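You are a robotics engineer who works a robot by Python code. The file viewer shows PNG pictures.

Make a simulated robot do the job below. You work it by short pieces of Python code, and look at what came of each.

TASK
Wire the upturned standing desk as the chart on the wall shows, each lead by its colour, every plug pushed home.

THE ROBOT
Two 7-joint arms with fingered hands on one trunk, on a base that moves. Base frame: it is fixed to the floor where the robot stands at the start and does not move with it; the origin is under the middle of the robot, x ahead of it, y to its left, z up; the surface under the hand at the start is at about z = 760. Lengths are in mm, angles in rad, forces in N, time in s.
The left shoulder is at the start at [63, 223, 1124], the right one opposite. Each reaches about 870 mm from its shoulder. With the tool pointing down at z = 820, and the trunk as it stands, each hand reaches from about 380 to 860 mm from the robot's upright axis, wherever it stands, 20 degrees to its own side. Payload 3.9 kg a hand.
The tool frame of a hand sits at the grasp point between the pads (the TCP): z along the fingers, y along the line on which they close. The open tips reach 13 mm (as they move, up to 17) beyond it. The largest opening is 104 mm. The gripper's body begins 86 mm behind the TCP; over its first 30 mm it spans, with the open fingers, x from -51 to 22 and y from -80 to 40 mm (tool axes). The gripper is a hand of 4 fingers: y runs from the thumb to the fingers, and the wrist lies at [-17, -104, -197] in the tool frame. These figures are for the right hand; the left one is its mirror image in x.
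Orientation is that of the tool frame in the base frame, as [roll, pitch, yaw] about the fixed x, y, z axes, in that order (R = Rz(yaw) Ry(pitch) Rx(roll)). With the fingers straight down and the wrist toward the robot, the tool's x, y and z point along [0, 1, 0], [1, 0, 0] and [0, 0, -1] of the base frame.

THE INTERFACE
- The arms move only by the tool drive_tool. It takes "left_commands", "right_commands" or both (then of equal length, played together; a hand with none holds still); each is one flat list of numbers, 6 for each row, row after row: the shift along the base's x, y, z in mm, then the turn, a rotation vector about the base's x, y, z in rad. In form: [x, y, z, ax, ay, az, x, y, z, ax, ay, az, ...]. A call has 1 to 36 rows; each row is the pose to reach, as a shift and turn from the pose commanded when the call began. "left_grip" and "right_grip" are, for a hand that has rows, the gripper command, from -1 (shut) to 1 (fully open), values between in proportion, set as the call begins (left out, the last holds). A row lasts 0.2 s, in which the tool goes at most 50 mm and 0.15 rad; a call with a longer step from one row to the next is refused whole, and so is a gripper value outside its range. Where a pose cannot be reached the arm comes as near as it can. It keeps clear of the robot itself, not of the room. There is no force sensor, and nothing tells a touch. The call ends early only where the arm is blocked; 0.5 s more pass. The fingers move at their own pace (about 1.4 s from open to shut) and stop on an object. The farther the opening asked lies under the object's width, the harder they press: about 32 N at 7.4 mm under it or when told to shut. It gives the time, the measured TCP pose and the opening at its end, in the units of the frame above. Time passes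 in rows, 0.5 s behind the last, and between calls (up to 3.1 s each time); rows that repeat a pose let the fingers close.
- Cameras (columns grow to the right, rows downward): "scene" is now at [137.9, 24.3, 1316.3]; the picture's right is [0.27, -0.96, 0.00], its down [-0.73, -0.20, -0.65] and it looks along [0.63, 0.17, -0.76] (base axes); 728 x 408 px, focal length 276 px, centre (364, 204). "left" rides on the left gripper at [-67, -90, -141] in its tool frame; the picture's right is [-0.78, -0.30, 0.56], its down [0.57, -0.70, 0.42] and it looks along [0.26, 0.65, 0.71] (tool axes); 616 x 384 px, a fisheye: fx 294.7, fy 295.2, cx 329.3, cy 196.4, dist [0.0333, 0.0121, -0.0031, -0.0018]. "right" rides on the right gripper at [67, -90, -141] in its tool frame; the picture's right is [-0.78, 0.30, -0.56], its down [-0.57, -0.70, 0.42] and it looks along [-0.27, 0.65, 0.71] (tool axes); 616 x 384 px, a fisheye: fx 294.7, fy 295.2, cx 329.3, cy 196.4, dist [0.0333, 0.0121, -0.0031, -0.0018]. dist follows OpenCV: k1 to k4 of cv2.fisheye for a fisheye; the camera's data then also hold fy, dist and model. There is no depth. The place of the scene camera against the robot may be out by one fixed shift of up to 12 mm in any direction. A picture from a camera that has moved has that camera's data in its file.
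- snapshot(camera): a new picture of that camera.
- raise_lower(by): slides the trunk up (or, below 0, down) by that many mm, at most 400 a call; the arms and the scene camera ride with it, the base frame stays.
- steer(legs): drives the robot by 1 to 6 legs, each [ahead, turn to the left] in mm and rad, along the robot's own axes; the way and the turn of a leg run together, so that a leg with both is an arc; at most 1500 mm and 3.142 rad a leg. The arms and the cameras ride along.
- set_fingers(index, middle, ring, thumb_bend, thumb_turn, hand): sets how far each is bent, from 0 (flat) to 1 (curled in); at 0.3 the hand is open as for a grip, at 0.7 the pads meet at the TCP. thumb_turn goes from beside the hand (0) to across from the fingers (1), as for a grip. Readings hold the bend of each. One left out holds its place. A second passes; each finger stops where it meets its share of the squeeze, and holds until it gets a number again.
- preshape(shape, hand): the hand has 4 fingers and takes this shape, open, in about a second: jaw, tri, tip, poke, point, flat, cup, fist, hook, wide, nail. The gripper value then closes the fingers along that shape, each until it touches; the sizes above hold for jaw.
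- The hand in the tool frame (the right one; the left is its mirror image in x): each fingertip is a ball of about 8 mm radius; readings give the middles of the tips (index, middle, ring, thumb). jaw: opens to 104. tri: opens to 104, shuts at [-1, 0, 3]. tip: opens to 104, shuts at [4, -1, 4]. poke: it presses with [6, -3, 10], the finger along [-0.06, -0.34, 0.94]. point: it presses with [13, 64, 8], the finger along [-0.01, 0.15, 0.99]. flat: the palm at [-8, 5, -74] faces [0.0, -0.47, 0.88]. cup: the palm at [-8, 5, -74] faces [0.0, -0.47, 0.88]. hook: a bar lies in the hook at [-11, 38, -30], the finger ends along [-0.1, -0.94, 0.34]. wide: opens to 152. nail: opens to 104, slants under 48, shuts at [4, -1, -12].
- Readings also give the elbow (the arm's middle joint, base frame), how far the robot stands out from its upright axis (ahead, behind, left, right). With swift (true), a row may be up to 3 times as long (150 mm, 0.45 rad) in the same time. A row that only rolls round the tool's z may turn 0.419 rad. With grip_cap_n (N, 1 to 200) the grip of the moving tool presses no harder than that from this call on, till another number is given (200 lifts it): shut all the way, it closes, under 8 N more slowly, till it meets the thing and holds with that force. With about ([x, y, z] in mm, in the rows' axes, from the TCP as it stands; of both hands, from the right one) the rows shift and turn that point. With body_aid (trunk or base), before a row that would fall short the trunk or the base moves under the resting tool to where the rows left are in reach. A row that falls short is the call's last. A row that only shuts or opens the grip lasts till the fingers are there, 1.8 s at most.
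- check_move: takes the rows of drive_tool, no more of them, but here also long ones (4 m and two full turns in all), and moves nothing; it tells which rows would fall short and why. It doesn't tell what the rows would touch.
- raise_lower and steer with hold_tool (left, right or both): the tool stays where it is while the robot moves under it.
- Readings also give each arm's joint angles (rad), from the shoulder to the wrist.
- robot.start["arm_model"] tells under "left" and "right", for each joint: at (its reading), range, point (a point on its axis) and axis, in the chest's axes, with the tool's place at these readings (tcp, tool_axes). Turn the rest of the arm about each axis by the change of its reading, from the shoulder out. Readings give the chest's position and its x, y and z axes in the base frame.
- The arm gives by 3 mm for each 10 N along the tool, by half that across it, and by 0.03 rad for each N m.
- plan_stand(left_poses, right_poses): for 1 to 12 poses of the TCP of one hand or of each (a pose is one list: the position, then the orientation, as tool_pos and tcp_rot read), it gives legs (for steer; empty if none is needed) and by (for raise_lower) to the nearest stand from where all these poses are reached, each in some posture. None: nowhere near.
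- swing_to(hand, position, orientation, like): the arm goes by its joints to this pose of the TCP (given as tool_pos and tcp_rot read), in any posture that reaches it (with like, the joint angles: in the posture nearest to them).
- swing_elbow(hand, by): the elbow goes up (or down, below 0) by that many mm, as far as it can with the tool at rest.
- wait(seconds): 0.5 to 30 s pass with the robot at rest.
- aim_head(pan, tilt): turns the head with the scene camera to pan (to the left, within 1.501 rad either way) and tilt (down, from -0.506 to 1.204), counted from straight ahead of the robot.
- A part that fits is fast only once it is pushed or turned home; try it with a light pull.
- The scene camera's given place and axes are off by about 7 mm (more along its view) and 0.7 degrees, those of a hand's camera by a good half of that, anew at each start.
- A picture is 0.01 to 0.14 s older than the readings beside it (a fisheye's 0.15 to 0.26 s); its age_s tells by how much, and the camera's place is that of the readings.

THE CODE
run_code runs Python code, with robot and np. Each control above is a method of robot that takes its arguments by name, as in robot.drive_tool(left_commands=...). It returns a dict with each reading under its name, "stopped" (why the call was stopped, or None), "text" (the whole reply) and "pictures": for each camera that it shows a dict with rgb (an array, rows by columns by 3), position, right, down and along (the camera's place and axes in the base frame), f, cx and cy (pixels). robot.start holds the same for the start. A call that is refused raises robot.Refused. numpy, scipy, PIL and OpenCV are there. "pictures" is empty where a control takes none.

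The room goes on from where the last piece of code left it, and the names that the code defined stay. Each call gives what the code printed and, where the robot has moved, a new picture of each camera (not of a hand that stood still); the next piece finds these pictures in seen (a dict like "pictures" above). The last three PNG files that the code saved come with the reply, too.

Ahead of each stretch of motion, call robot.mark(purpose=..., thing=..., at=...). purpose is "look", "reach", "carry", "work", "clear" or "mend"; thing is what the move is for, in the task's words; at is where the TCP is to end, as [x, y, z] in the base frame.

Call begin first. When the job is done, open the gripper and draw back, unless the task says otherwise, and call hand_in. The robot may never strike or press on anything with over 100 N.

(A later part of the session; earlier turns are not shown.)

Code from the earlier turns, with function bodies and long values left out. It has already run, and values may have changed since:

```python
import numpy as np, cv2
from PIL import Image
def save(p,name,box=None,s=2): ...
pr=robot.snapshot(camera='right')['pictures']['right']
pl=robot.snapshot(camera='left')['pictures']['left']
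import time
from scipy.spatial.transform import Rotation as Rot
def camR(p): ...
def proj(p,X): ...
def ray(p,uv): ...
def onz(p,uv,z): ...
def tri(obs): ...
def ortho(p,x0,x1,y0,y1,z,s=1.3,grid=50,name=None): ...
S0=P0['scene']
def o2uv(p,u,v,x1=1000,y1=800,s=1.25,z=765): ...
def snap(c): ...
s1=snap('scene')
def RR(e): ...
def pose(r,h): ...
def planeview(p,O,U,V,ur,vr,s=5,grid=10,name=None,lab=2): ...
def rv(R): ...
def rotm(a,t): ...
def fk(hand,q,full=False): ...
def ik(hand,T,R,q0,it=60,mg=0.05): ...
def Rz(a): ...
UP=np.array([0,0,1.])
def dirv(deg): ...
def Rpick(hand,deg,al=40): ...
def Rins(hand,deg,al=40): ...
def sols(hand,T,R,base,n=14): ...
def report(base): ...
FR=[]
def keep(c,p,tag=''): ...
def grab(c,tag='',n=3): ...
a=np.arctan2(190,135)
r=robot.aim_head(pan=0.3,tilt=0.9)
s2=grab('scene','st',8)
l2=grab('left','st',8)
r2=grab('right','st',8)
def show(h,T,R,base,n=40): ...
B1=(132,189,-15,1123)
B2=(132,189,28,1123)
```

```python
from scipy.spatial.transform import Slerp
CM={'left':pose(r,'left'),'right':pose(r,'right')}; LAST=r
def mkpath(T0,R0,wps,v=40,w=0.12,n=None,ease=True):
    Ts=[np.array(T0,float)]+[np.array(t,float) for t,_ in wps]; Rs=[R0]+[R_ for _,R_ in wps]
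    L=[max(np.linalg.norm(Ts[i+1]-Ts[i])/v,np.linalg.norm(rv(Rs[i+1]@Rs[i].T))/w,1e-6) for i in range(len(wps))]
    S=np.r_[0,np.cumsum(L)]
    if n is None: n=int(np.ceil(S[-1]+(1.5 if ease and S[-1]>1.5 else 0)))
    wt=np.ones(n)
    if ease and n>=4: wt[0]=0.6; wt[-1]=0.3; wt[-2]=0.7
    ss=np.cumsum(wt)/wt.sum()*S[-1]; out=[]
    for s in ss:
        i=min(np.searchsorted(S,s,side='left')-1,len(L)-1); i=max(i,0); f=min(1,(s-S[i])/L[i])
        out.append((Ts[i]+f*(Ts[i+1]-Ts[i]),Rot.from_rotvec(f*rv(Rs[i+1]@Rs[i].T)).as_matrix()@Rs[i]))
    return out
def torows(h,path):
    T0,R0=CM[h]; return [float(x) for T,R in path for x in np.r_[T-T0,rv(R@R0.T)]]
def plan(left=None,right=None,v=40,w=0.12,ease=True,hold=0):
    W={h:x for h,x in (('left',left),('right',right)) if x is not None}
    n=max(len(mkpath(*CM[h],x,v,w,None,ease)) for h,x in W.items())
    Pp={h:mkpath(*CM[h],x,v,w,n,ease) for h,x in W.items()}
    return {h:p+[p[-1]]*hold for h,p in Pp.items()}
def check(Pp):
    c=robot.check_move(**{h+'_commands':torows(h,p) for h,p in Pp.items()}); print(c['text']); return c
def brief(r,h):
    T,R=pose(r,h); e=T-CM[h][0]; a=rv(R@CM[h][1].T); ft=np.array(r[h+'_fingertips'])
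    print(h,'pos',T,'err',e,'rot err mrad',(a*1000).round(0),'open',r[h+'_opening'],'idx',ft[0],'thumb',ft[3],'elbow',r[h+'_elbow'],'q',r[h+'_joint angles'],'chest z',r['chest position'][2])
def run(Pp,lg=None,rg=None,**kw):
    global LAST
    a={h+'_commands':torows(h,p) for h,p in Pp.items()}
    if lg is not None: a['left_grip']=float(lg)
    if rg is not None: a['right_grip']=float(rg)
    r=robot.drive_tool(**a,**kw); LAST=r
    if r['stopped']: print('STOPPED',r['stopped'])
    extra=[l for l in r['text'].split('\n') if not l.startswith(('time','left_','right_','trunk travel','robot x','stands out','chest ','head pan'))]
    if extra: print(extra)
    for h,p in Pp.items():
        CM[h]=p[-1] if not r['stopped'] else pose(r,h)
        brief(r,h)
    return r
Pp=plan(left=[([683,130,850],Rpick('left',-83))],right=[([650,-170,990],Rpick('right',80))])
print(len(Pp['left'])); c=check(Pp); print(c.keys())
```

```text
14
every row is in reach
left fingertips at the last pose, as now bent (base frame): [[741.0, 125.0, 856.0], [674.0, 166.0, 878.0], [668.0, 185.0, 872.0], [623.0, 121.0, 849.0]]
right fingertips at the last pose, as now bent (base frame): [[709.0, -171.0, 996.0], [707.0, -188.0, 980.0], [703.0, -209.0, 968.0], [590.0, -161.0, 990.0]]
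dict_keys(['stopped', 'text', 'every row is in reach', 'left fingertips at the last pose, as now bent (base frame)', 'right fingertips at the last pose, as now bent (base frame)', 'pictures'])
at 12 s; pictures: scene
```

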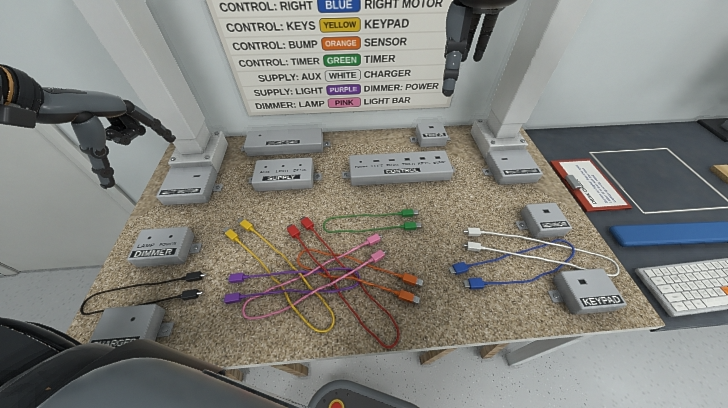

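```python
robot.mark(purpose="reach",thing="green lead, far plug",at=[683,130,850])
full=plan(left=[([683,130,850],Rpick('left',-83))],right=[([650,-170,990],Rpick('right',80))],ease=False)
k=len(full['left'])//2
r=run(plan(left=[full['left'][k]],right=[full['right'][k]]),lg=-0.4)
la=grab('left','a',4); ra=grab('right','a',4)
r=run(plan(left=[full['left'][-1]],right=[full['right'][-1]]))
lb=grab('left','b',4); rb=grab('right','b',4)
save(la,'a.png',s=2)
```

```text
["left joints allow a turn about the tool's z of: [0.524, -2.094]", "right joints allow a turn about the tool's z of: [5.76, -0.349]"]
left pos [648.4 313.  908.3] err [-0.89 -1.13 -1.12] rot err mrad [ 0.  1. -2.] open 29.6 idx [-8.7 21.5  4.1] thumb [ -0.6 -24.2   3.3] elbow [321.8, 660.8, 1181.4] q [-0.822, 1.761, 0.419, 2.477, 0.675, -0.597, 1.667] chest z 1121.8
right pos [ 672.1  -74.4 1036.1] err [-1.61 -1.86  0.72] rot err mrad [-5.  0. -2.] open 104.0 idx [12.6 59.3  2.7] thumb [  0.  -60.5   1.2] elbow [265.5, -319.7, 1150.6] q [1.168, 1.302, -0.874, 1.752, -1.628, 1.031, -2.313] chest z 1121.8
["left joints allow a turn about the tool's z of: [6.283, -1.571]", "right joints allow a turn about the tool's z of: [2.793, 0.0]"]
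left pos [681.5 129.1 850.6] err [-1.5 -0.9  0.6] rot err mrad [ 3.  3. -3.] open 29.6 idx [-8.7 21.5  4.1] thumb [ -0.6 -24.2   3.3] elbow [403.6, 561.5, 940.6] q [0.283, 0.897, -0.764, 2.218, 0.164, -1.005, 1.836] chest z 1123.9
right pos [ 650.2 -172.6  990.3] err [ 0.2 -2.6  0.3] rot err mrad [-4. -0. -3.] open 104.0 idx [12.6 59.3  2.7] thumb [  0.  -60.5   1.2] elbow [180.7, -335.4, 1112.4] q [0.656, 1.452, -0.67, 1.649, -1.073, 0.742, -2.901] chest z 1123.9
at 17 s; pictures: scene, right, left, a.png
```

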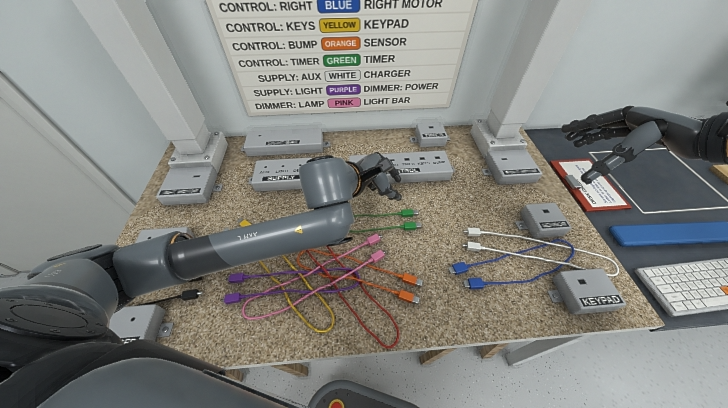

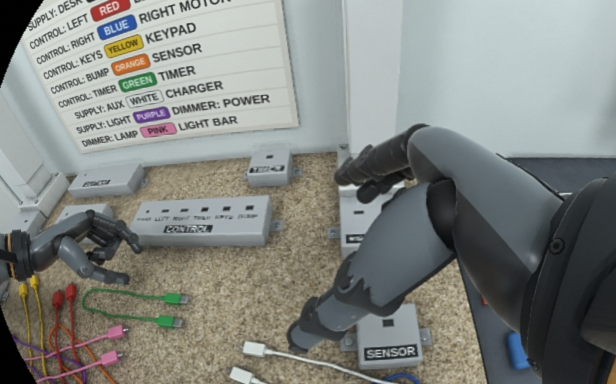

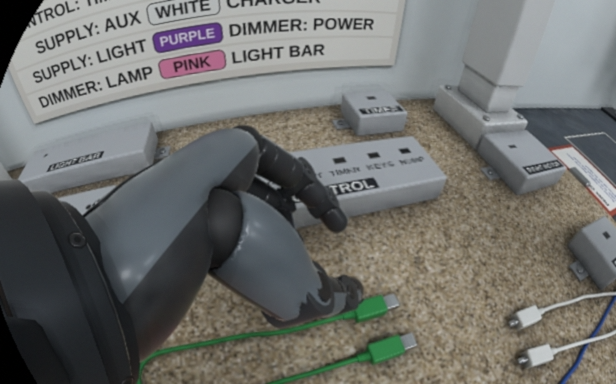

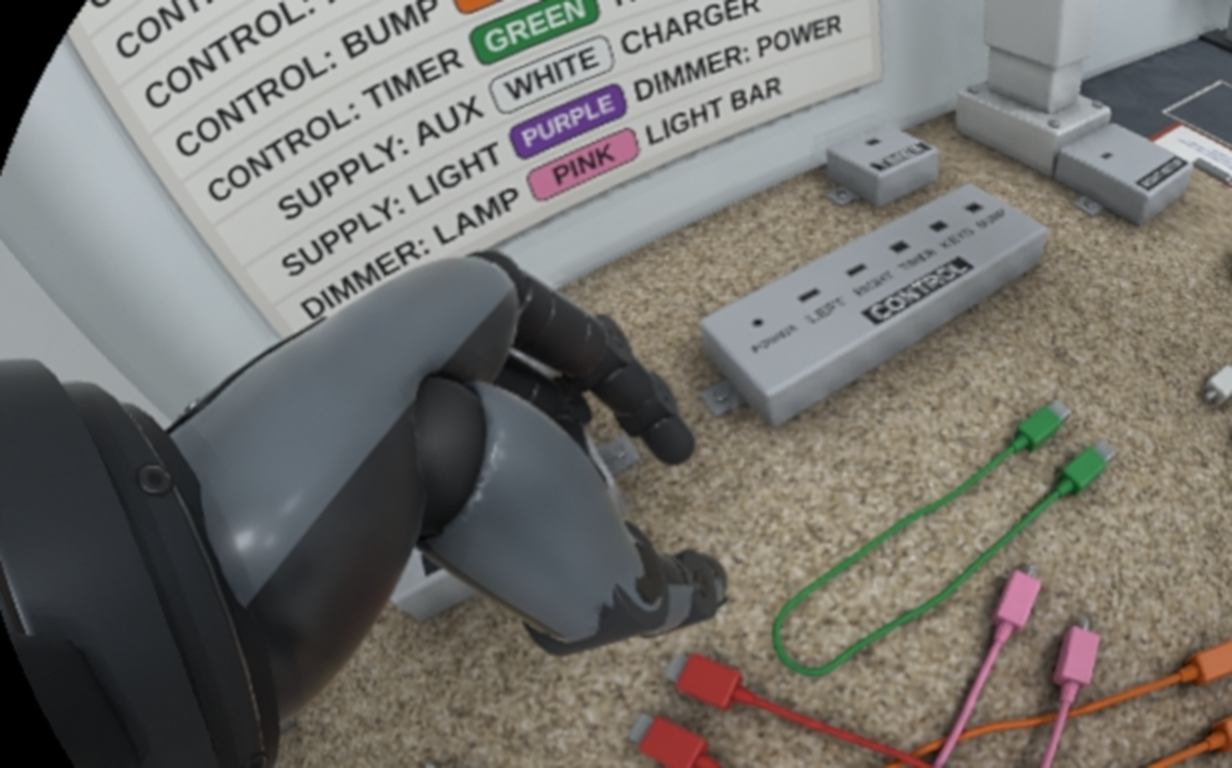

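```python
from scipy.optimize import least_squares
import scipy.sparse as sp
CAL={c:np.zeros(6) for c in ('left','right','scene')}; Z0=760.
def cor(p,cal=None,fn=None):
    c=CAL[p['cam']] if cal is None else cal
    R=camR(p); q=dict(p); Rn=Rot.from_rotvec(c[3:]).as_matrix()@R; pos=p['position']+c[:3]@R
    if fn is not None: Rn=Rn@Rot.from_rotvec(fn[3:]).as_matrix().T; pos=pos+fn[:3]
    q['position']=pos; q['right'],q['down'],q['along']=Rn; return q
def tablemask(p):
    if 'mask' in p: return p['mask']
    im=cv2.GaussianBlur(p['rgb'],(0,0),1.2); hsv=cv2.cvtColor(im,cv2.COLOR_RGB2HSV)
    m=((hsv[...,0]>=8)&(hsv[...,0]<=30)&(hsv[...,1]>=28)&(hsv[...,1]<=125)&(hsv[...,2]>60)).astype(np.uint8)
    m=cv2.morphologyEx(m,cv2.MORPH_CLOSE,np.ones((3,3),np.uint8)); m=cv2.erode(m,np.ones((3,3),np.uint8))
    m[:3]=0;m[-3:]=0;m[:,:3]=0;m[:,-3:]=0
    p['mask']=m; return m
GX0,GX1,GY0,GY1=300,1020,-380,780
gx,gy=np.meshgrid(np.arange(GX0,GX1,1.),np.arange(GY0,GY1,1.),indexing='ij')
cs,sn=np.cos(np.radians(7)),np.sin(np.radians(7))
du=gx*cs+gy*sn; dv=-gx*sn+gy*cs; ONDESK=(du>400)&(du<975)&(dv>-410)&(dv<670)
def flat(p,q):
    X=np.stack([gx,gy,np.full_like(gx,Z0)],-1); uv=proj(q,X).astype(np.float32)
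    front=((X-q['position'])@q['along'])>20
    g=cv2.cvtColor(p['rgb'],cv2.COLOR_RGB2GRAY).astype(np.float32)
    o=cv2.remap(g,uv[...,0],uv[...,1],cv2.INTER_CUBIC); m=(cv2.remap(tablemask(p),uv[...,0],uv[...,1],cv2.INTER_NEAREST)>0)&front&ONDESK
    d=X-q['position']; dist=np.linalg.norm(d,axis=-1); res=dist/q['f']*np.sqrt(dist/np.abs(d[...,2]))
    mf=m.astype(np.float32); lo=cv2.GaussianBlur(o*mf,(0,0),7)/(cv2.GaussianBlur(mf,(0,0),7)+1e-3)
    o=cv2.GaussianBlur((o-lo)*mf,(0,0),1.3)
    return o,m,res
def match(A,B,srch=10,hw=20,step=36,maxres=3.2):
    oa,ma,ra_=A; ob,mb,rb_=B; out=[]
    for i in range(hw+srch,oa.shape[0]-hw-srch,step):
        for j in range(hw+srch,oa.shape[1]-hw-srch,step):
            if not(ma[i,j] and mb[i,j]) or max(ra_[i,j],rb_[i,j])>maxres: continue
            if ma[i-hw:i+hw+1,j-hw:j+hw+1].mean()<0.85 or mb[i-hw:i+hw+1,j-hw:j+hw+1].mean()<0.85: continue
            c=cv2.matchTemplate(ob[i-hw-srch:i+hw+srch+1,j-hw-srch:j+hw+srch+1],oa[i-hw:i+hw+1,j-hw:j+hw+1],cv2.TM_CCOEFF_NORMED)
            a,b=np.unravel_index(c.argmax(),c.shape)
            if c[a,b]<0.5 or a in(0,2*srch) or b in (0,2*srch): continue
            da=0.5*(c[a-1,b]-c[a+1,b])/(c[a-1,b]-2*c[a,b]+c[a+1,b]); db=0.5*(c[a,b-1]-c[a,b+1])/(c[a,b-1]-2*c[a,b]+c[a,b+1])
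            out.append((GX0+i,GY0+j,GX0+i+a-srch+da,GY0+j+b-srch+db,np.hypot(ra_[i,j],rb_[i,j]),c[a,b]))
    return np.array(out)
def camray(p,uv):
    q=dict(p); q['right'],q['down'],q['along']=np.eye(3); return ray(q,uv)
MT={}
def domatch(idx,new=None,srch=10):
    Q={i:cor(FR[i],None,FR[i].get('fn')) for i in idx}; F={i:flat(FR[i],Q[i]) for i in idx}
    for i in idx:
        for j in idx:
            if i<j and (new is None or i in new or j in new):
                m=match(F[i],F[j],srch)
                if len(m)>=3:
                    z=np.full(len(m),Z0)
                    MT[i,j]=(camray(FR[i],proj(Q[i],np.c_[m[:,:2],z])),camray(FR[j],proj(Q[j],np.c_[m[:,2:4],z])),m[:,4])
SIGP,SIGR=0.3,0.0008
def BA(verbose=True,sp_=None,sr_=None):
    global Z0
    sp_=sp_ or SIGP; sr_=sr_ or SIGR
    idx=sorted({i for k in MT for i in k}); pos={i:n for n,i in enumerate(idx)}; cams=['left','right','scene']
    sc=np.array([1,1,1,1e-3,1e-3,1e-3]); R0={i:camR(FR[i]) for i in idx}
    def res(x,split=False):
        cal={c:x[6*k:6*k+6]*sc for k,c in enumerate(cams)}; z=x[18]; fn=x[19:].reshape(-1,6)*sc
        Pq={}
        for i in idx:
            c=cal[FR[i]['cam']]; f=fn[pos[i]]
            Pq[i]=(FR[i]['position']+c[:3]@R0[i]+f[:3],Rot.from_rotvec(c[3:]).as_matrix()@R0[i]@Rot.from_rotvec(f[3:]).as_matrix().T)
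        out=[]
        for (i,j),(a,b,w) in MT.items():
            da=a@Pq[i][1]; db=b@Pq[j][1]
            Xa=Pq[i][0]+da*((z-Pq[i][0][2])/da[:,2:]); Xb=Pq[j][0]+db*((z-Pq[j][0][2])/db[:,2:])
            e=(Xa-Xb)[:,:2]/(w[:,None]*0.25); n=np.linalg.norm(e,axis=1,keepdims=True)
            out.append((e/np.sqrt(np.sqrt(1+n**2/4))).ravel() if not split else (Xa-Xb)[:,:2])
        if split: return out
        out.append((fn/np.r_[[sp_]*3,[sr_]*3]).ravel())
        for c in cams: out.append(cal[c]/(np.r_[[4]*3,[0.006]*3]*(2 if c=='scene' else 1)))
        return np.concatenate(out)
    x0=np.r_[np.concatenate([CAL[c]/sc for c in cams]),Z0,np.concatenate([FR[i].get('fn',np.zeros(6))/sc for i in idx])]
    s=least_squares(res,x0,method='trf',max_nfev=12,x_scale=1.0)
    x=s.x; cov=np.linalg.inv(s.jac.T@s.jac); sd=np.sqrt(np.diag(cov))
    for k,c in enumerate(cams): CAL[c]=x[6*k:6*k+6]*sc; print(c,x[6*k:6*k+6],'+-',sd[6*k:6*k+6])
    Z0=x[18]; print('Z0',Z0,sd[18])
    for i in idx:
        FR[i]['fn']=x[19+6*pos[i]:25+6*pos[i]]*sc
        if verbose: print(i,FR[i]['cam'],FR[i]['tag'],FR[i]['fn']/sc)
    e=np.concatenate(res(x,True)); print('n',len(e),'median err',np.median(np.linalg.norm(e,axis=1)))
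t0=time.time(); idx=list(range(len(FR)))
domatch(idx,srch=16); print({k:len(v[2]) for k,v in MT.items()}); BA(False)
MT={}; domatch(idx,srch=5); BA(); print(time.time()-t0)
```

```text
{(0, 1): 17, (0, 2): 18, (0, 3): 48, (0, 4): 44, (0, 6): 3, (0, 7): 8, (0, 8): 4, (0, 10): 6, (1, 2): 41, (1, 3): 17, (1, 4): 50, (1, 5): 40, (1, 6): 51, (1, 7): 50, (1, 8): 62, (1, 9): 32, (1, 10): 47, (2, 3): 19, (2, 4): 54, (2, 5): 36, (2, 6): 20, (2, 7): 24, (2, 8): 27, (2, 9): 5, (2, 10): 12, (3, 4): 44, (3, 6): 3, (3, 7): 8, (3, 8): 4, (3, 10): 6, (4, 5): 32, (4, 6): 31, (4, 7): 35, (4, 8): 37, (4, 9): 17, (4, 10): 21, (5, 6): 28, (5, 7): 33, (5, 8): 33, (5, 9): 8, (5, 10): 16, (6, 7): 39, (6, 8): 55, (6, 9): 29, (6, 10): 38, (7, 8): 40, (7, 9): 36, (7, 10): 36, (8, 9): 27, (8, 10): 44, (9, 10): 28}
left [-0.99  2.61 -2.51  3.07  3.82 -6.71] +- [0.5  0.69 0.88 0.57 0.61 0.7 ]
right [ -2.99   5.23 -12.03   0.44   0.22   5.35] +- [0.51 0.72 0.86 0.66 0.76 0.78]
scene [-3.64  6.51  4.64 -2.58 -2.46  5.17] +- [0.75 0.86 0.91 0.97 1.03 0.75]
Z0 761.7926201323542 0.6003299205845362
n 1463 median err 0.13774498286747325
left [-0.99  2.5  -2.39  3.04  3.97 -6.79] +- [0.5  0.69 0.89 0.56 0.6  0.7 ]
right [ -3.13   5.11 -11.94   0.46   0.16   5.38] +- [0.5  0.71 0.86 0.64 0.75 0.77]
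scene [-3.87  6.57  4.84 -2.91 -2.71  5.25] +- [0.73 0.88 0.91 0.98 0.99 0.74]
Z0 761.9013729402145 0.6022723709640708
0 scene start [-0.03  0.01  0.01  0.22 -0.03  0.09]
1 right start [-0.46  0.19  0.23  0.1  -0.17 -1.53]
2 left start [-0.44 -0.45 -0.62 -2.6   1.62  0.76]
3 scene start [ 0.58 -0.03 -0.27 -0.29 -1.2  -0.23]
4 scene st [-0.43  0.32  0.29  0.66  0.93  0.06]
5 left st [ 0.43 -0.01  0.56 -1.58 -1.27 -0.92]
6 right st [-0.06 -0.16 -0.41 -0.3   0.59  0.29]
7 left a [ 0.23  0.66 -0.6   3.6   1.13 -0.66]
8 right a [ 0.48 -0.4  -0.47  0.33 -0.28  0.36]
9 left b [-0.17 -0.17  0.6   0.52 -0.81  1.18]
10 right b [-0.15  0.04  0.68 -0.23 -0.72  0.53]
n 1579 median err 0.11784375139329459
24.888439416885376
at 17 s; pictures: none, as the robot has not moved
```

```python
SIGP,SIGR=0.5,0.002
BA()
def Q(p): return cor(p,None,p.get('fn'))
def top(p,c,z,hx=30,hy=40,s=8,grid=10,name=None,ang=0,lab=1):
    # top view centred on c; right = -y, down = -x (turned by ang)
    return planeview(Q(p),[c[0],c[1],z],-dirv(ang+90),-dirv(ang),(-hy,hy),(-hx,hx),s,grid,name,lab)
def tile(ims,name,cols=2):
    h=max(i.shape[0] for i in ims); w=max(i.shape[1] for i in ims); rows=-(-len(ims)//cols)
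    o=np.zeros((rows*(h+4),cols*(w+4),3),np.uint8)
    for k,i in enumerate(ims): o[(k//cols)*(h+4):(k//cols)*(h+4)+i.shape[0],(k%cols)*(w+4):(k%cols)*(w+4)+i.shape[1]]=i
    Image.fromarray(o).save(name)
tile([top(p,(665,88),773,40,45,8,ang=7) for p in (lb,la,r2,rb)],'a.png')
tile([top(p,(838,105),797,30,130,6,ang=7) for p in (lb,la,r2,rb)],'b.png',1)
```

```text
left [-0.72  2.01 -1.41  2.88  4.33 -6.45] +- [0.72 1.01 1.28 1.1  1.17 1.28]
right [ -2.98   4.78 -10.82   0.15   0.35   5.42] +- [0.72 0.99 1.21 1.15 1.28 1.34]
scene [-3.42  6.3   6.09 -3.02 -2.83  5.45] +- [0.96 1.15 1.34 1.49 1.59 1.43]
Z0 761.5596537582627 0.8907704297588311
0 scene start [-0.05 -0.02  0.01  0.36 -0.19  0.14]
1 right start [-0.6   0.26  0.18 -0.2  -0.4  -1.6 ]
2 left start [-0.39 -0.58 -0.78 -2.87  1.6   0.73]
3 scene start [ 0.7  -0.14 -0.46 -0.62 -1.2  -0.36]
4 scene st [-0.43  0.51  0.46  0.72  0.86  0.17]
5 left st [ 0.57  0.11  0.61 -1.68 -0.88 -1.08]
6 right st [-0.08 -0.1  -0.41 -0.14  0.6   0.44]
7 left a [ 0.29  0.77 -0.54  3.85  1.45 -0.78]
8 right a [ 0.55 -0.63 -0.6   0.74 -0.21  0.68]
9 left b [-0.37 -0.25  0.66  1.55 -1.07  1.59]
10 right b [-0.19  0.07  0.87 -0.77 -0.62  0.61]
n 1579 median err 0.10455947963239419
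at 17 s; pictures: a.png, b.png
```

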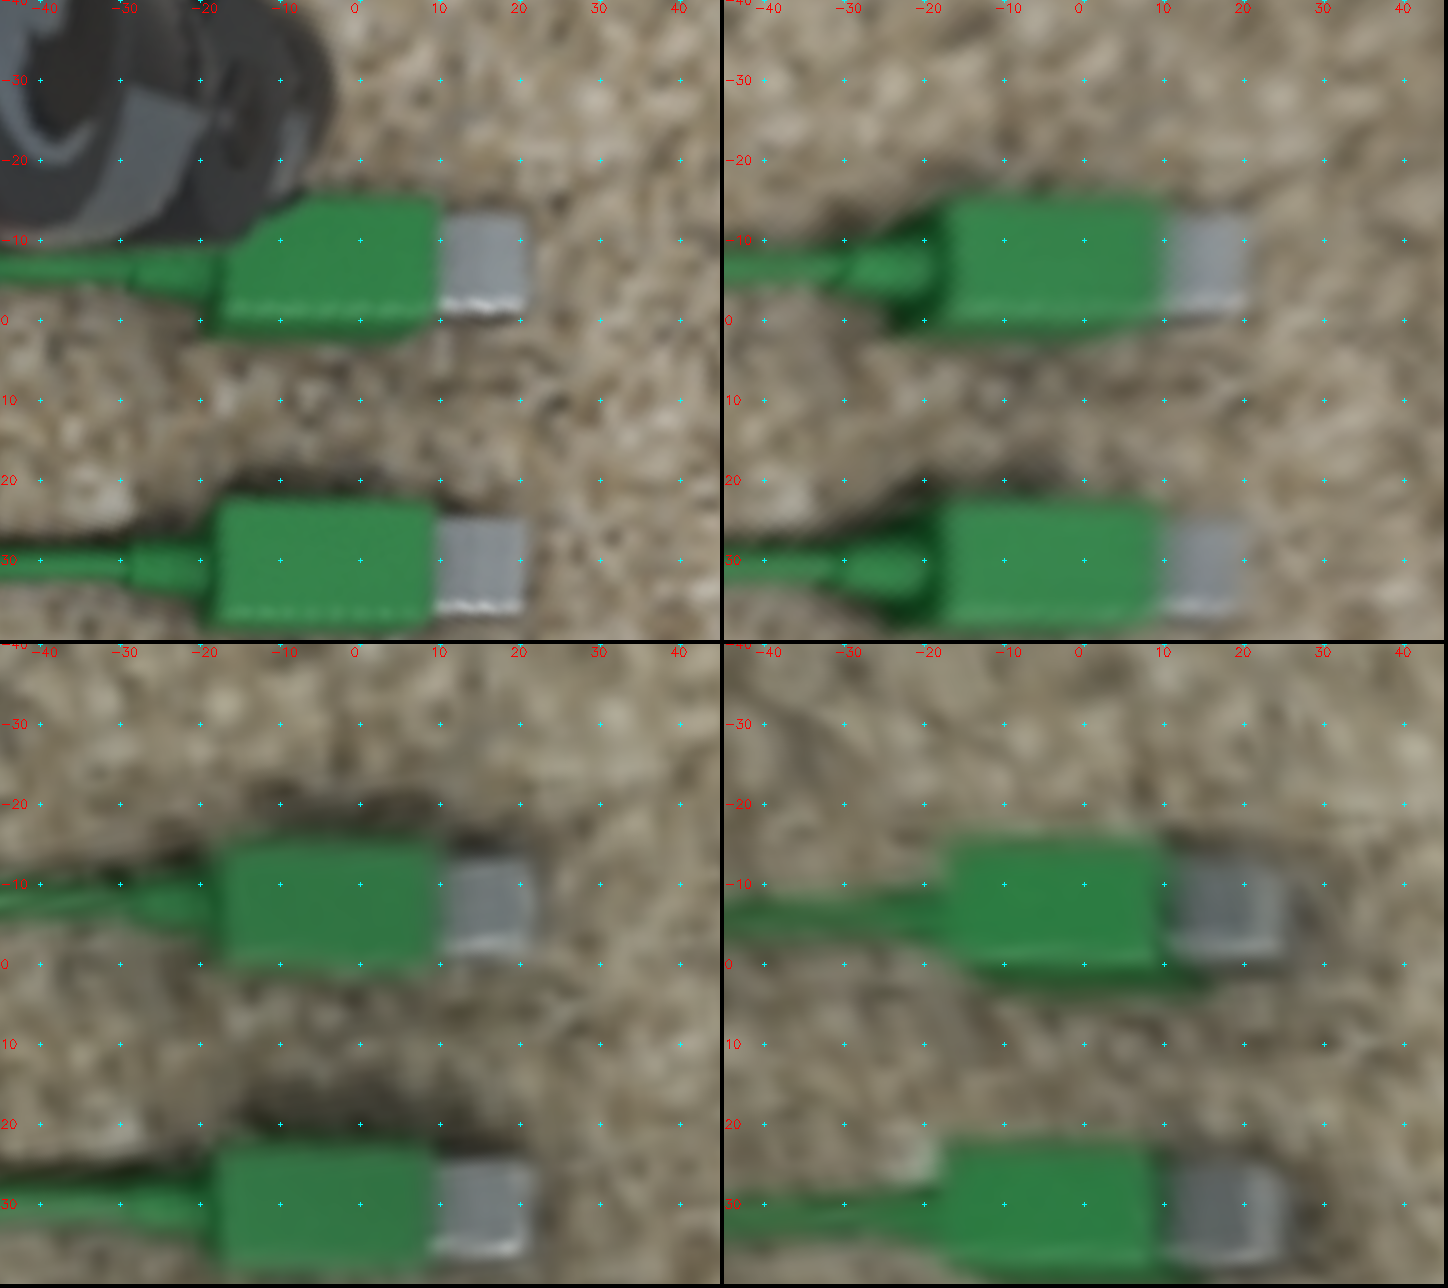

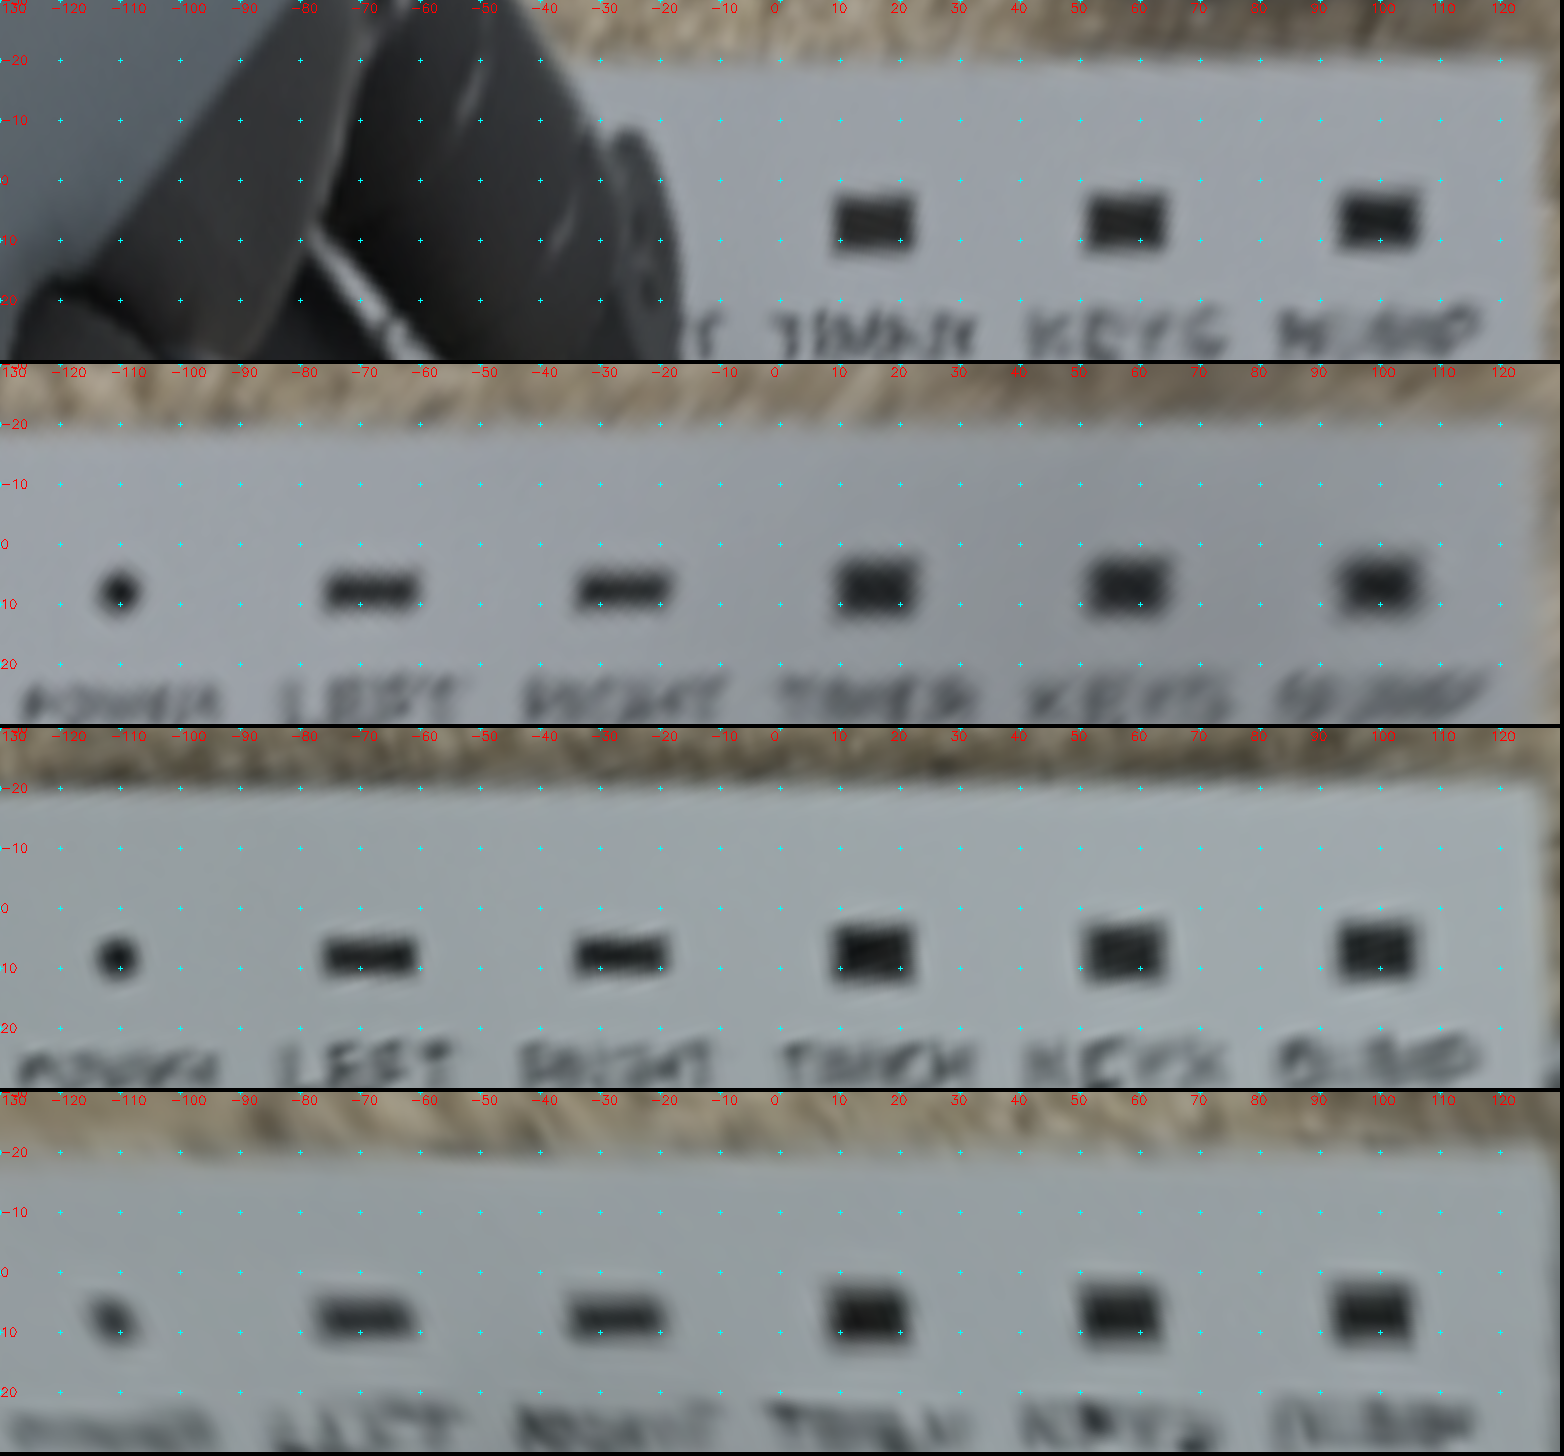

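```python
def blob(p,X,h=13,ang=7.3):
    q=Q(p); 
    if (X-q['position'])@q['along']<20: return None
    uv=proj(q,X); H,W=p['rgb'].shape[:2]
    if not(8<uv[0]<W-8 and 8<uv[1]<H-8): return None
    s=4; im=planeview(q,X,-dirv(ang+90),-dirv(ang),(-h,h),(-10,10),s,0).astype(float); g=im.mean(2)
    bor=np.r_[g[0],g[-1],g[:,0],g[:,-1]]; bg=np.median(bor)
    if bg<100 or np.percentile(bor,3)<bg*0.8 or g.min()>bg*0.7 or np.abs(im[...,0]-im[...,2]).max()>30: return None
    w=np.clip(bg*0.88-g,0,None); vs,us=np.mgrid[:g.shape[0],:g.shape[1]]
    u=((w*us).sum()/w.sum()+.5)/s-h; v=((w*vs).sum()/w.sum()+.5)/s-10
    return proj(q,X-u*dirv(ang+90)-v*dirv(ang))
def triw(obs):
    X=tri([(q,uv) for q,uv,_ in obs])[0]
    f=lambda X:np.concatenate([(proj(q,X)-uv)*w for q,uv,w in obs])
    s=least_squares(f,X,loss='soft_l1',f_scale=0.3); return s.x,np.sqrt(np.diag(np.linalg.inv(s.jac.T@s.jac)))*0.2,np.abs(s.fun).max()
SOC={k:np.array([*v,797.]) for k,v in dict(AUX=(790,460),LIGHT=(796,415),DESK=(801,370),POWER=(817,213),LEFT=(822,171),RIGHT=(827,130),CTIMER=(833,88),KEYS=(838,47),BUMP=(843,5),LBAR=(920,513),TIMER=(958,-1),LMOT=(752,632),RMOT=(846,-175),DPOW=(570,612),DLAMP=(564,656),SENS=(673,-226),KEYPAD=(503,-232),CHG=(400,598)).items()}
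tile([top(s2,SOC[k],797,20,20,5,ang=7) for k in SOC],'a.png',6)
def fitsoc(keys=None,frames=None):
    for k in keys or SOC:
        for it in range(2):
            obs=[]
            for p in frames or FR:
                if 'fn' not in p: continue
                uv=blob(p,SOC[k])
                if uv is not None: obs.append((Q(p),uv,0.6 if p['cam']=='scene' else 1))
            if len(obs)>=2: X,sd,e=triw(obs); SOC[k]=X
        if len(obs)>=2: print(k,len(obs),X,sd,round(e,2))
        else: print(k,'few',len(obs))
```

```text
at 17 s; pictures: a.png
```

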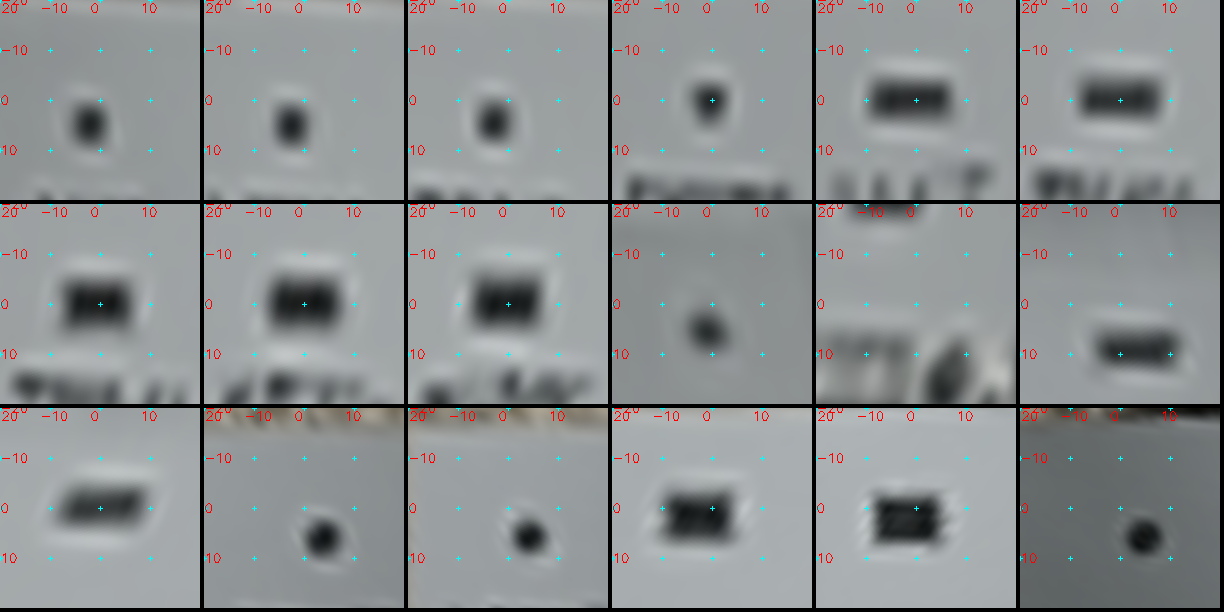

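```python
for k,(u,v) in dict(AUX=(-2,5),LIGHT=(-2,5),DESK=(-2,5),LBAR=(-1,6),TIMER=(-5,-21),LMOT=(4,9),DPOW=(4,6),DLAMP=(4,6),SENS=(-3,2),KEYPAD=(-2,2),CHG=(5,6)).items():
    SOC[k]=SOC[k]-u*dirv(97)-v*dirv(7)
fitsoc()
d=SOC['POWER']-SOC['BUMP']; print(np.degrees(np.arctan2(d[1],d[0]))-90,np.linalg.norm(d)/5)
sb=grab('scene','b',6)
def gam(p,g=0.55): q=dict(p); q['rgb']=(255*(p['rgb']/255.)**g).astype(np.uint8); return q
save(gam(rb),'a.png',(0,190,160,300),8); save(gam(sb),'b.png',(300,135,420,215),10)
```

```text
AUX 8 [784.   461.01 797.71] [0.27 0.22 0.29] 0.09
LIGHT 8 [789.74 416.34 797.65] [0.25 0.19 0.3 ] 0.09
DESK 8 [795.5  371.83 797.67] [0.25 0.19 0.3 ] 0.13
POWER 10 [815.8  213.45 797.68] [0.21 0.14 0.25] 0.1
LEFT 10 [821.26 171.91 797.56] [0.22 0.14 0.25] 0.11
RIGHT 9 [826.42 130.44 797.77] [0.23 0.15 0.27] 0.12
CTIMER 9 [831.81  88.75 797.73] [0.25 0.13 0.28] 0.09
KEYS 9 [837.11  47.21 797.74] [0.25 0.14 0.28] 0.1
BUMP 9 [842.53   5.67 797.7 ] [0.25 0.15 0.27] 0.13
LBAR 9 [913.3  512.55 797.54] [0.34 0.3  0.33] 0.26
TIMER 9 [978.03   8.11 797.76] [0.4  0.17 0.33] 0.16
LMOT 6 [742.42 626.27 797.91] [0.38 0.37 0.47] 0.14
RMOT 6 [ 845.69 -175.17  797.7 ] [0.33 0.29 0.31] 0.35
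DPOW 5 [563.74 606.48 798.1 ] [0.28 0.26 0.56] 0.07
DLAMP 3 [558.23 650.53 797.65] [2.85 4.27 4.07] 0.1
SENS 6 [ 670.39 -223.22  797.78] [0.2  0.34 0.37] 0.21
KEYPAD 3 [ 500.42 -230.79  797.  ] [1.08 1.05 1.67] 0.08
CHG 3 [394.47 592.12 797.53] [1.13 2.74 2.93] 0.03
7.331258173547056 41.898049372101276
at 17 s; pictures: a.png, b.png
```

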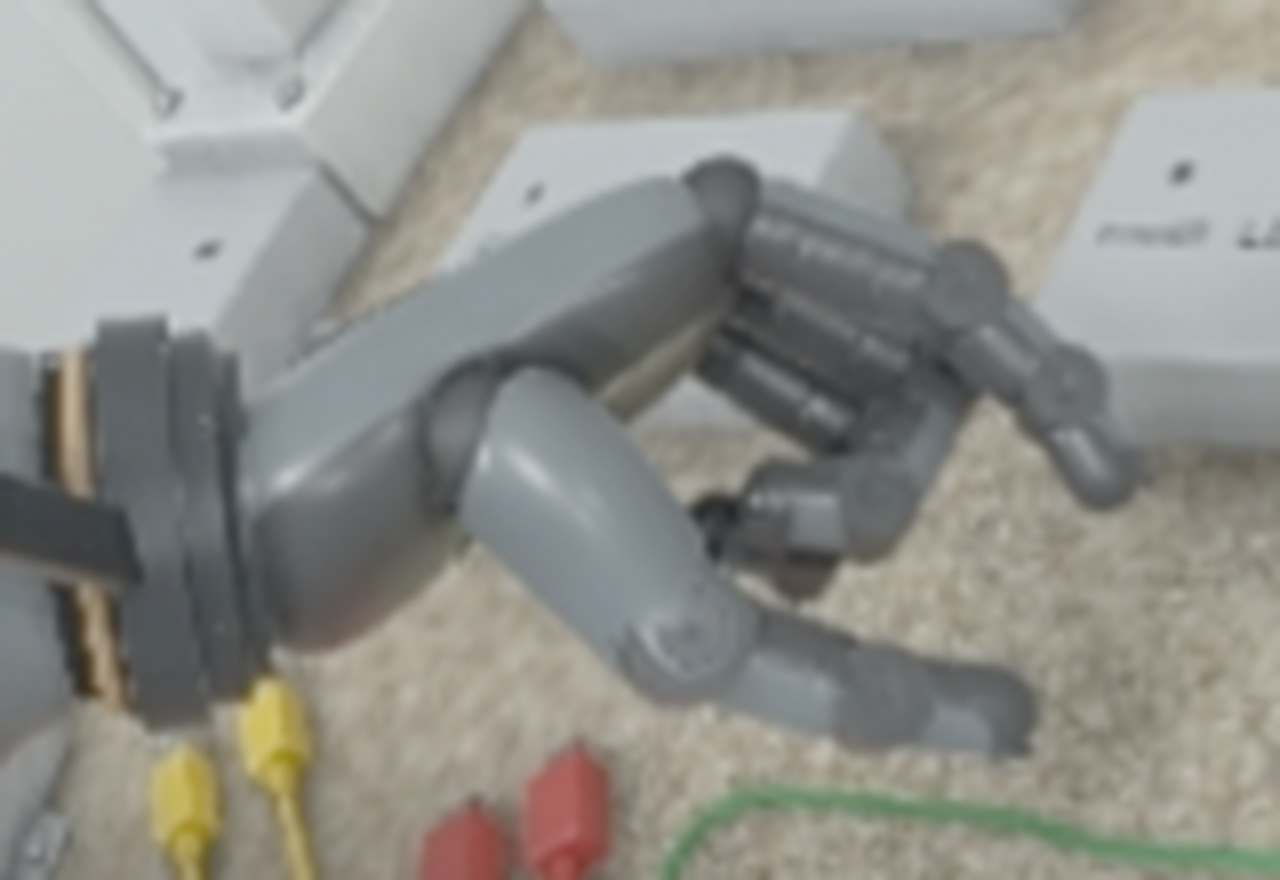

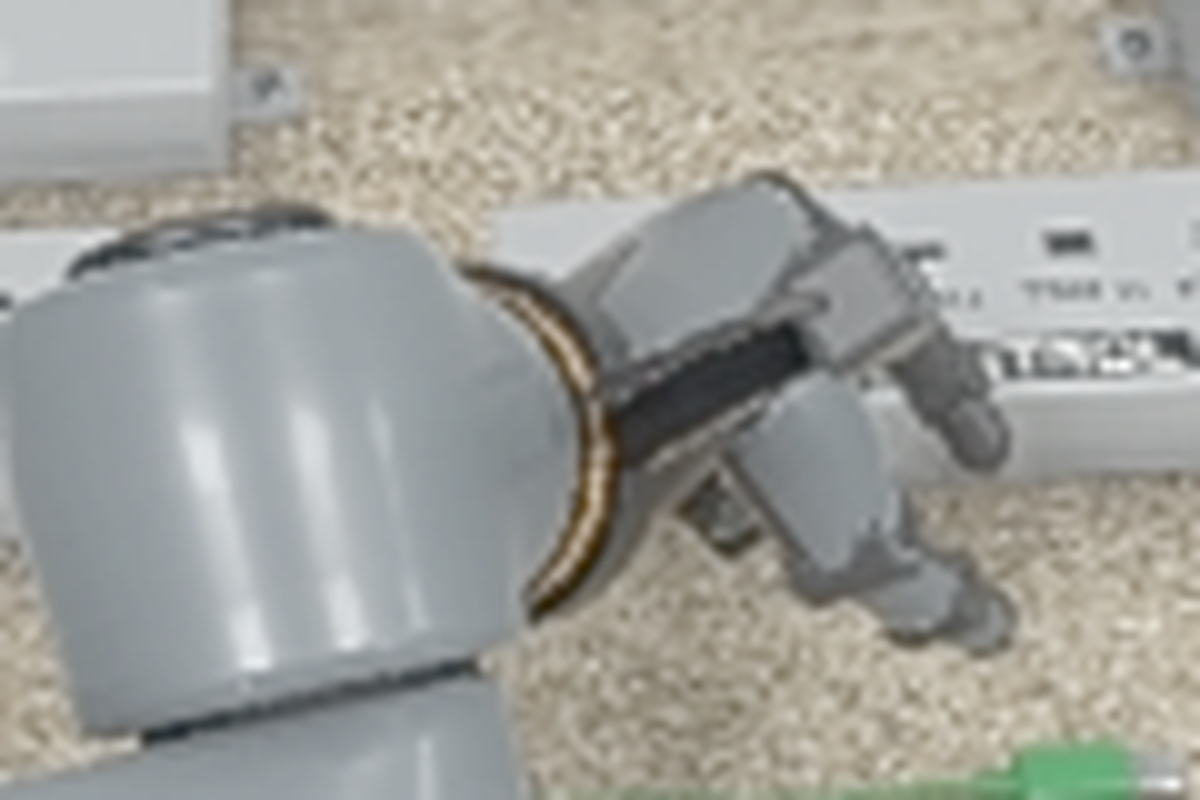

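```python
T,R=pose(LAST,'left'); q=Q(rb); print((q['position']-T)@R)
def onplane(q,uv,O,N):
    d=ray(q,uv); t=((O-q['position'])@N)/(d@N); return q['position']+d*np.asarray(t)[...,None]
for nm,(u,v),x in [('idx tip',(1098,465),-8.7),('th tip',(1000,715),-0.6),('idxPIP',(965,280),-11),('idxDIP',(1072,388),-10),('midPIP',(935,385),11),('midDIP',(878,497),11),('ringPIP',(860,440),34),('ringDIP',(802,565),32),('thIP',(878,700),0),('thMCP',(690,640),0)]:
    uv=np.array([u/8-.5,190+v/8-.5]); print(nm,(onplane(q,uv,T+R@[x,0,0],R[:,0])-T)@R)
ft=np.array(LAST['left_fingertips']); print(ft)
def overlay(p,pts,name,box,s,q=None,rad=None):
    q=q or Q(p); im=np.array(Image.fromarray(p['rgb']).crop(box).resize((int((box[2]-box[0])*s),int((box[3]-box[1])*s)),Image.LANCZOS))
    for X in pts:
        uv=(proj(q,X)+.5-box[:2])*s; rr=2 if rad is None else int(rad/np.linalg.norm(X-q['position'])*q['f']*s)
        cv2.circle(im,(int(uv[0]),int(uv[1])),rr,(255,0,0),1)
    if name: Image.fromarray(im).save(name)
    return im
overlay(gam(lb),[T+R@f for f in ft],'a.png',(260,170,400,330),7,q=cor(lb),rad=8);
```

```text
[-420.61 -176.06  -34.35]
idx tip [-8.7  20.88  0.46]
th tip [ -0.6  -26.93   2.55]
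idxPIP [-11.    39.06 -36.11]
idxDIP [-10.    31.29  -9.81]
midPIP [ 11.    28.44 -32.14]
midDIP [ 11.     3.36 -32.42]
ringPIP [ 34.    21.4  -40.24]
ringDIP [ 32.    -7.19 -39.65]
thIP [ -0.   -34.33 -17.83]
thMCP [ -0.   -40.48 -50.94]
[[ -8.7  21.5   4.1]
 [ 11.4  -3.8 -46.6]
 [ 30.1  -6.7 -53.9]
 [ -0.6 -24.2   3.3]]
at 17 s; pictures: a.png
```

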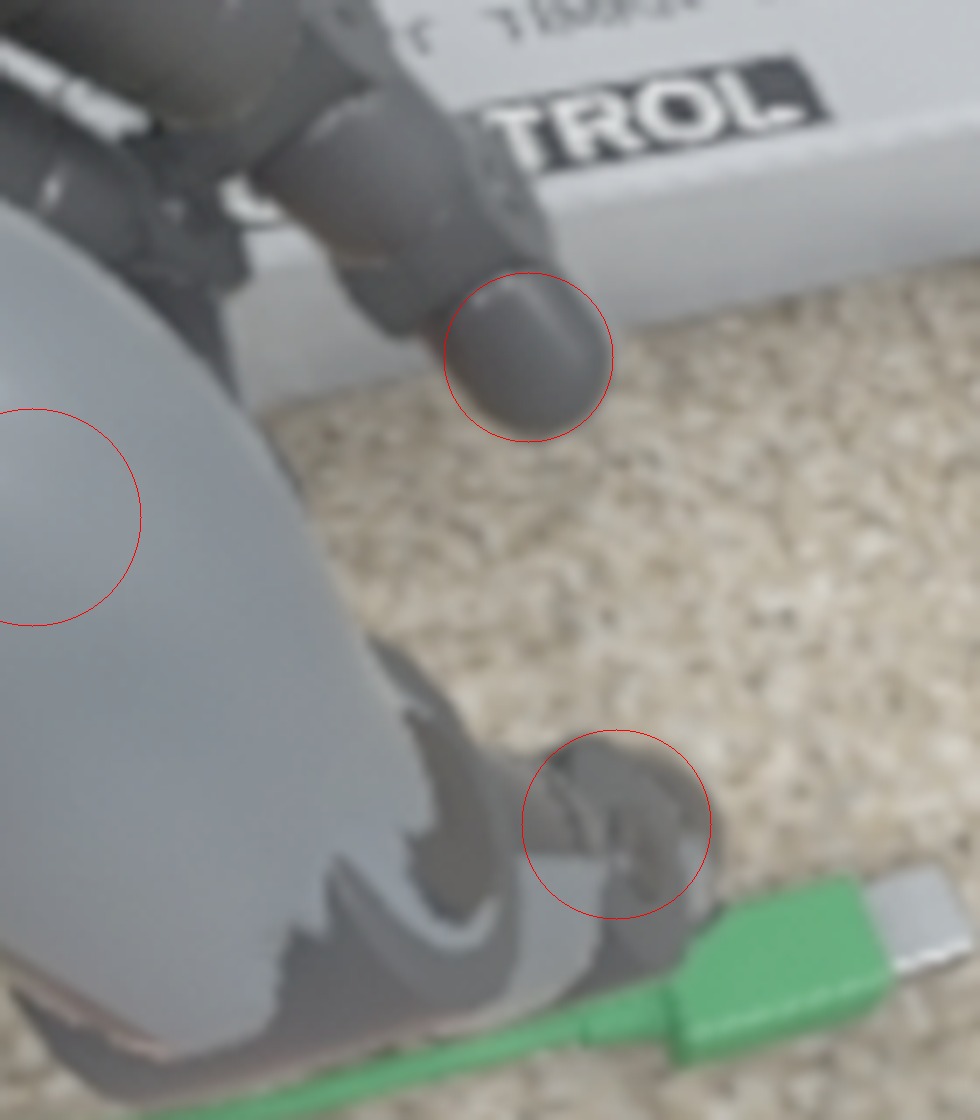

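```python
DA=7.33
def gframe(h,w=16):
    f=(w-0)/29.6; idx=np.array([-7,7.2,4.1])+f*np.array([-1.7,14.3,0]); th=np.array([-0.1,-8.3,3.1])+f*np.array([-0.5,-15.9,0.2])
    if h=='right': idx[0]*=-1; th[0]*=-1
    y=(idx-th)/np.linalg.norm(idx-th); z=UP-y*y[2]; z/=np.linalg.norm(z)
    return (idx+th)/2,np.array([np.cross(y,z),y,z]).T
def pickpose(h,P,deg,al=40,w=16):
    g0,G=gframe(h,w); R=Rpick(h,deg,al)@G.T; return np.array(P,float)-R@g0,R
def gv(op): return -0.4+(op-29.6)/(98.3-29.6)*1.4
Pg=np.array([665,88,0])+6*dirv(97)+7.7*dirv(7); print(Pg)
robot.mark(purpose="reach",thing="green lead, far plug",at=[float(Pg[0]),float(Pg[1]),769])
r=run(plan(left=[pickpose('left',Pg+[0,0,788],-84)],v=30),lg=gv(25))
lc=grab('left','c',6)
def reg(new,verbose=False,refs=None):
    ids=[i for i,p in enumerate(FR) if any(p is n for n in new)]
    old=refs if refs is not None else [i for i,p in enumerate(FR) if 'fn' in p][-10:]
    domatch(sorted(set(old+ids)),new=ids,srch=6); print({k:len(v[2]) for k,v in MT.items() if k[1] in ids}); BA(verbose)
    for p in new: print(p.get('fn',np.zeros(6))*[1,1,1,1e3,1e3,1e3])
reg([lc])
top(lc,Pg,773,30,40,14,grid=5,name='a.png',ang=6);
```

```text
[671.91  94.89   0.  ]
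["left joints allow a turn about the tool's z of: [6.283, -1.571]"]
left pos [670.6  99.3 788.9] err [-0.63 -1.16  0.84] rot err mrad [ 2. -2. -1.] open 26.2 idx [-8.9 19.7  4. ] thumb [  0.  -21.5   3.1] elbow [394.0, 514.8, 899.7] q [0.272, 0.686, -0.862, 2.07, 0.01, -1.133, 2.002] chest z 1123.6
{(1, 12): 20, (2, 12): 4, (4, 12): 17, (5, 12): 5, (6, 12): 14, (7, 12): 22, (8, 12): 17, (9, 12): 24, (10, 12): 18}
left [-0.99 -0.13 -1.15  1.47  2.52 -7.45] +- [0.62 0.88 1.19 1.   1.09 1.19]
right [-0.69  3.94 -9.91  0.3   0.33  4.77] +- [0.66 0.86 1.18 1.14 1.25 1.31]
scene [-1.9   5.07  5.76 -2.39 -3.39  4.88] +- [0.93 1.05 1.29 1.48 1.53 1.4 ]
Z0 761.2958456179447 0.8726025931187459
n 1720 median err 0.10881385354312362
[-0.14  2.35  2.36 -3.23 -6.49 -4.02]
at 19 s; pictures: scene, left, a.png
```

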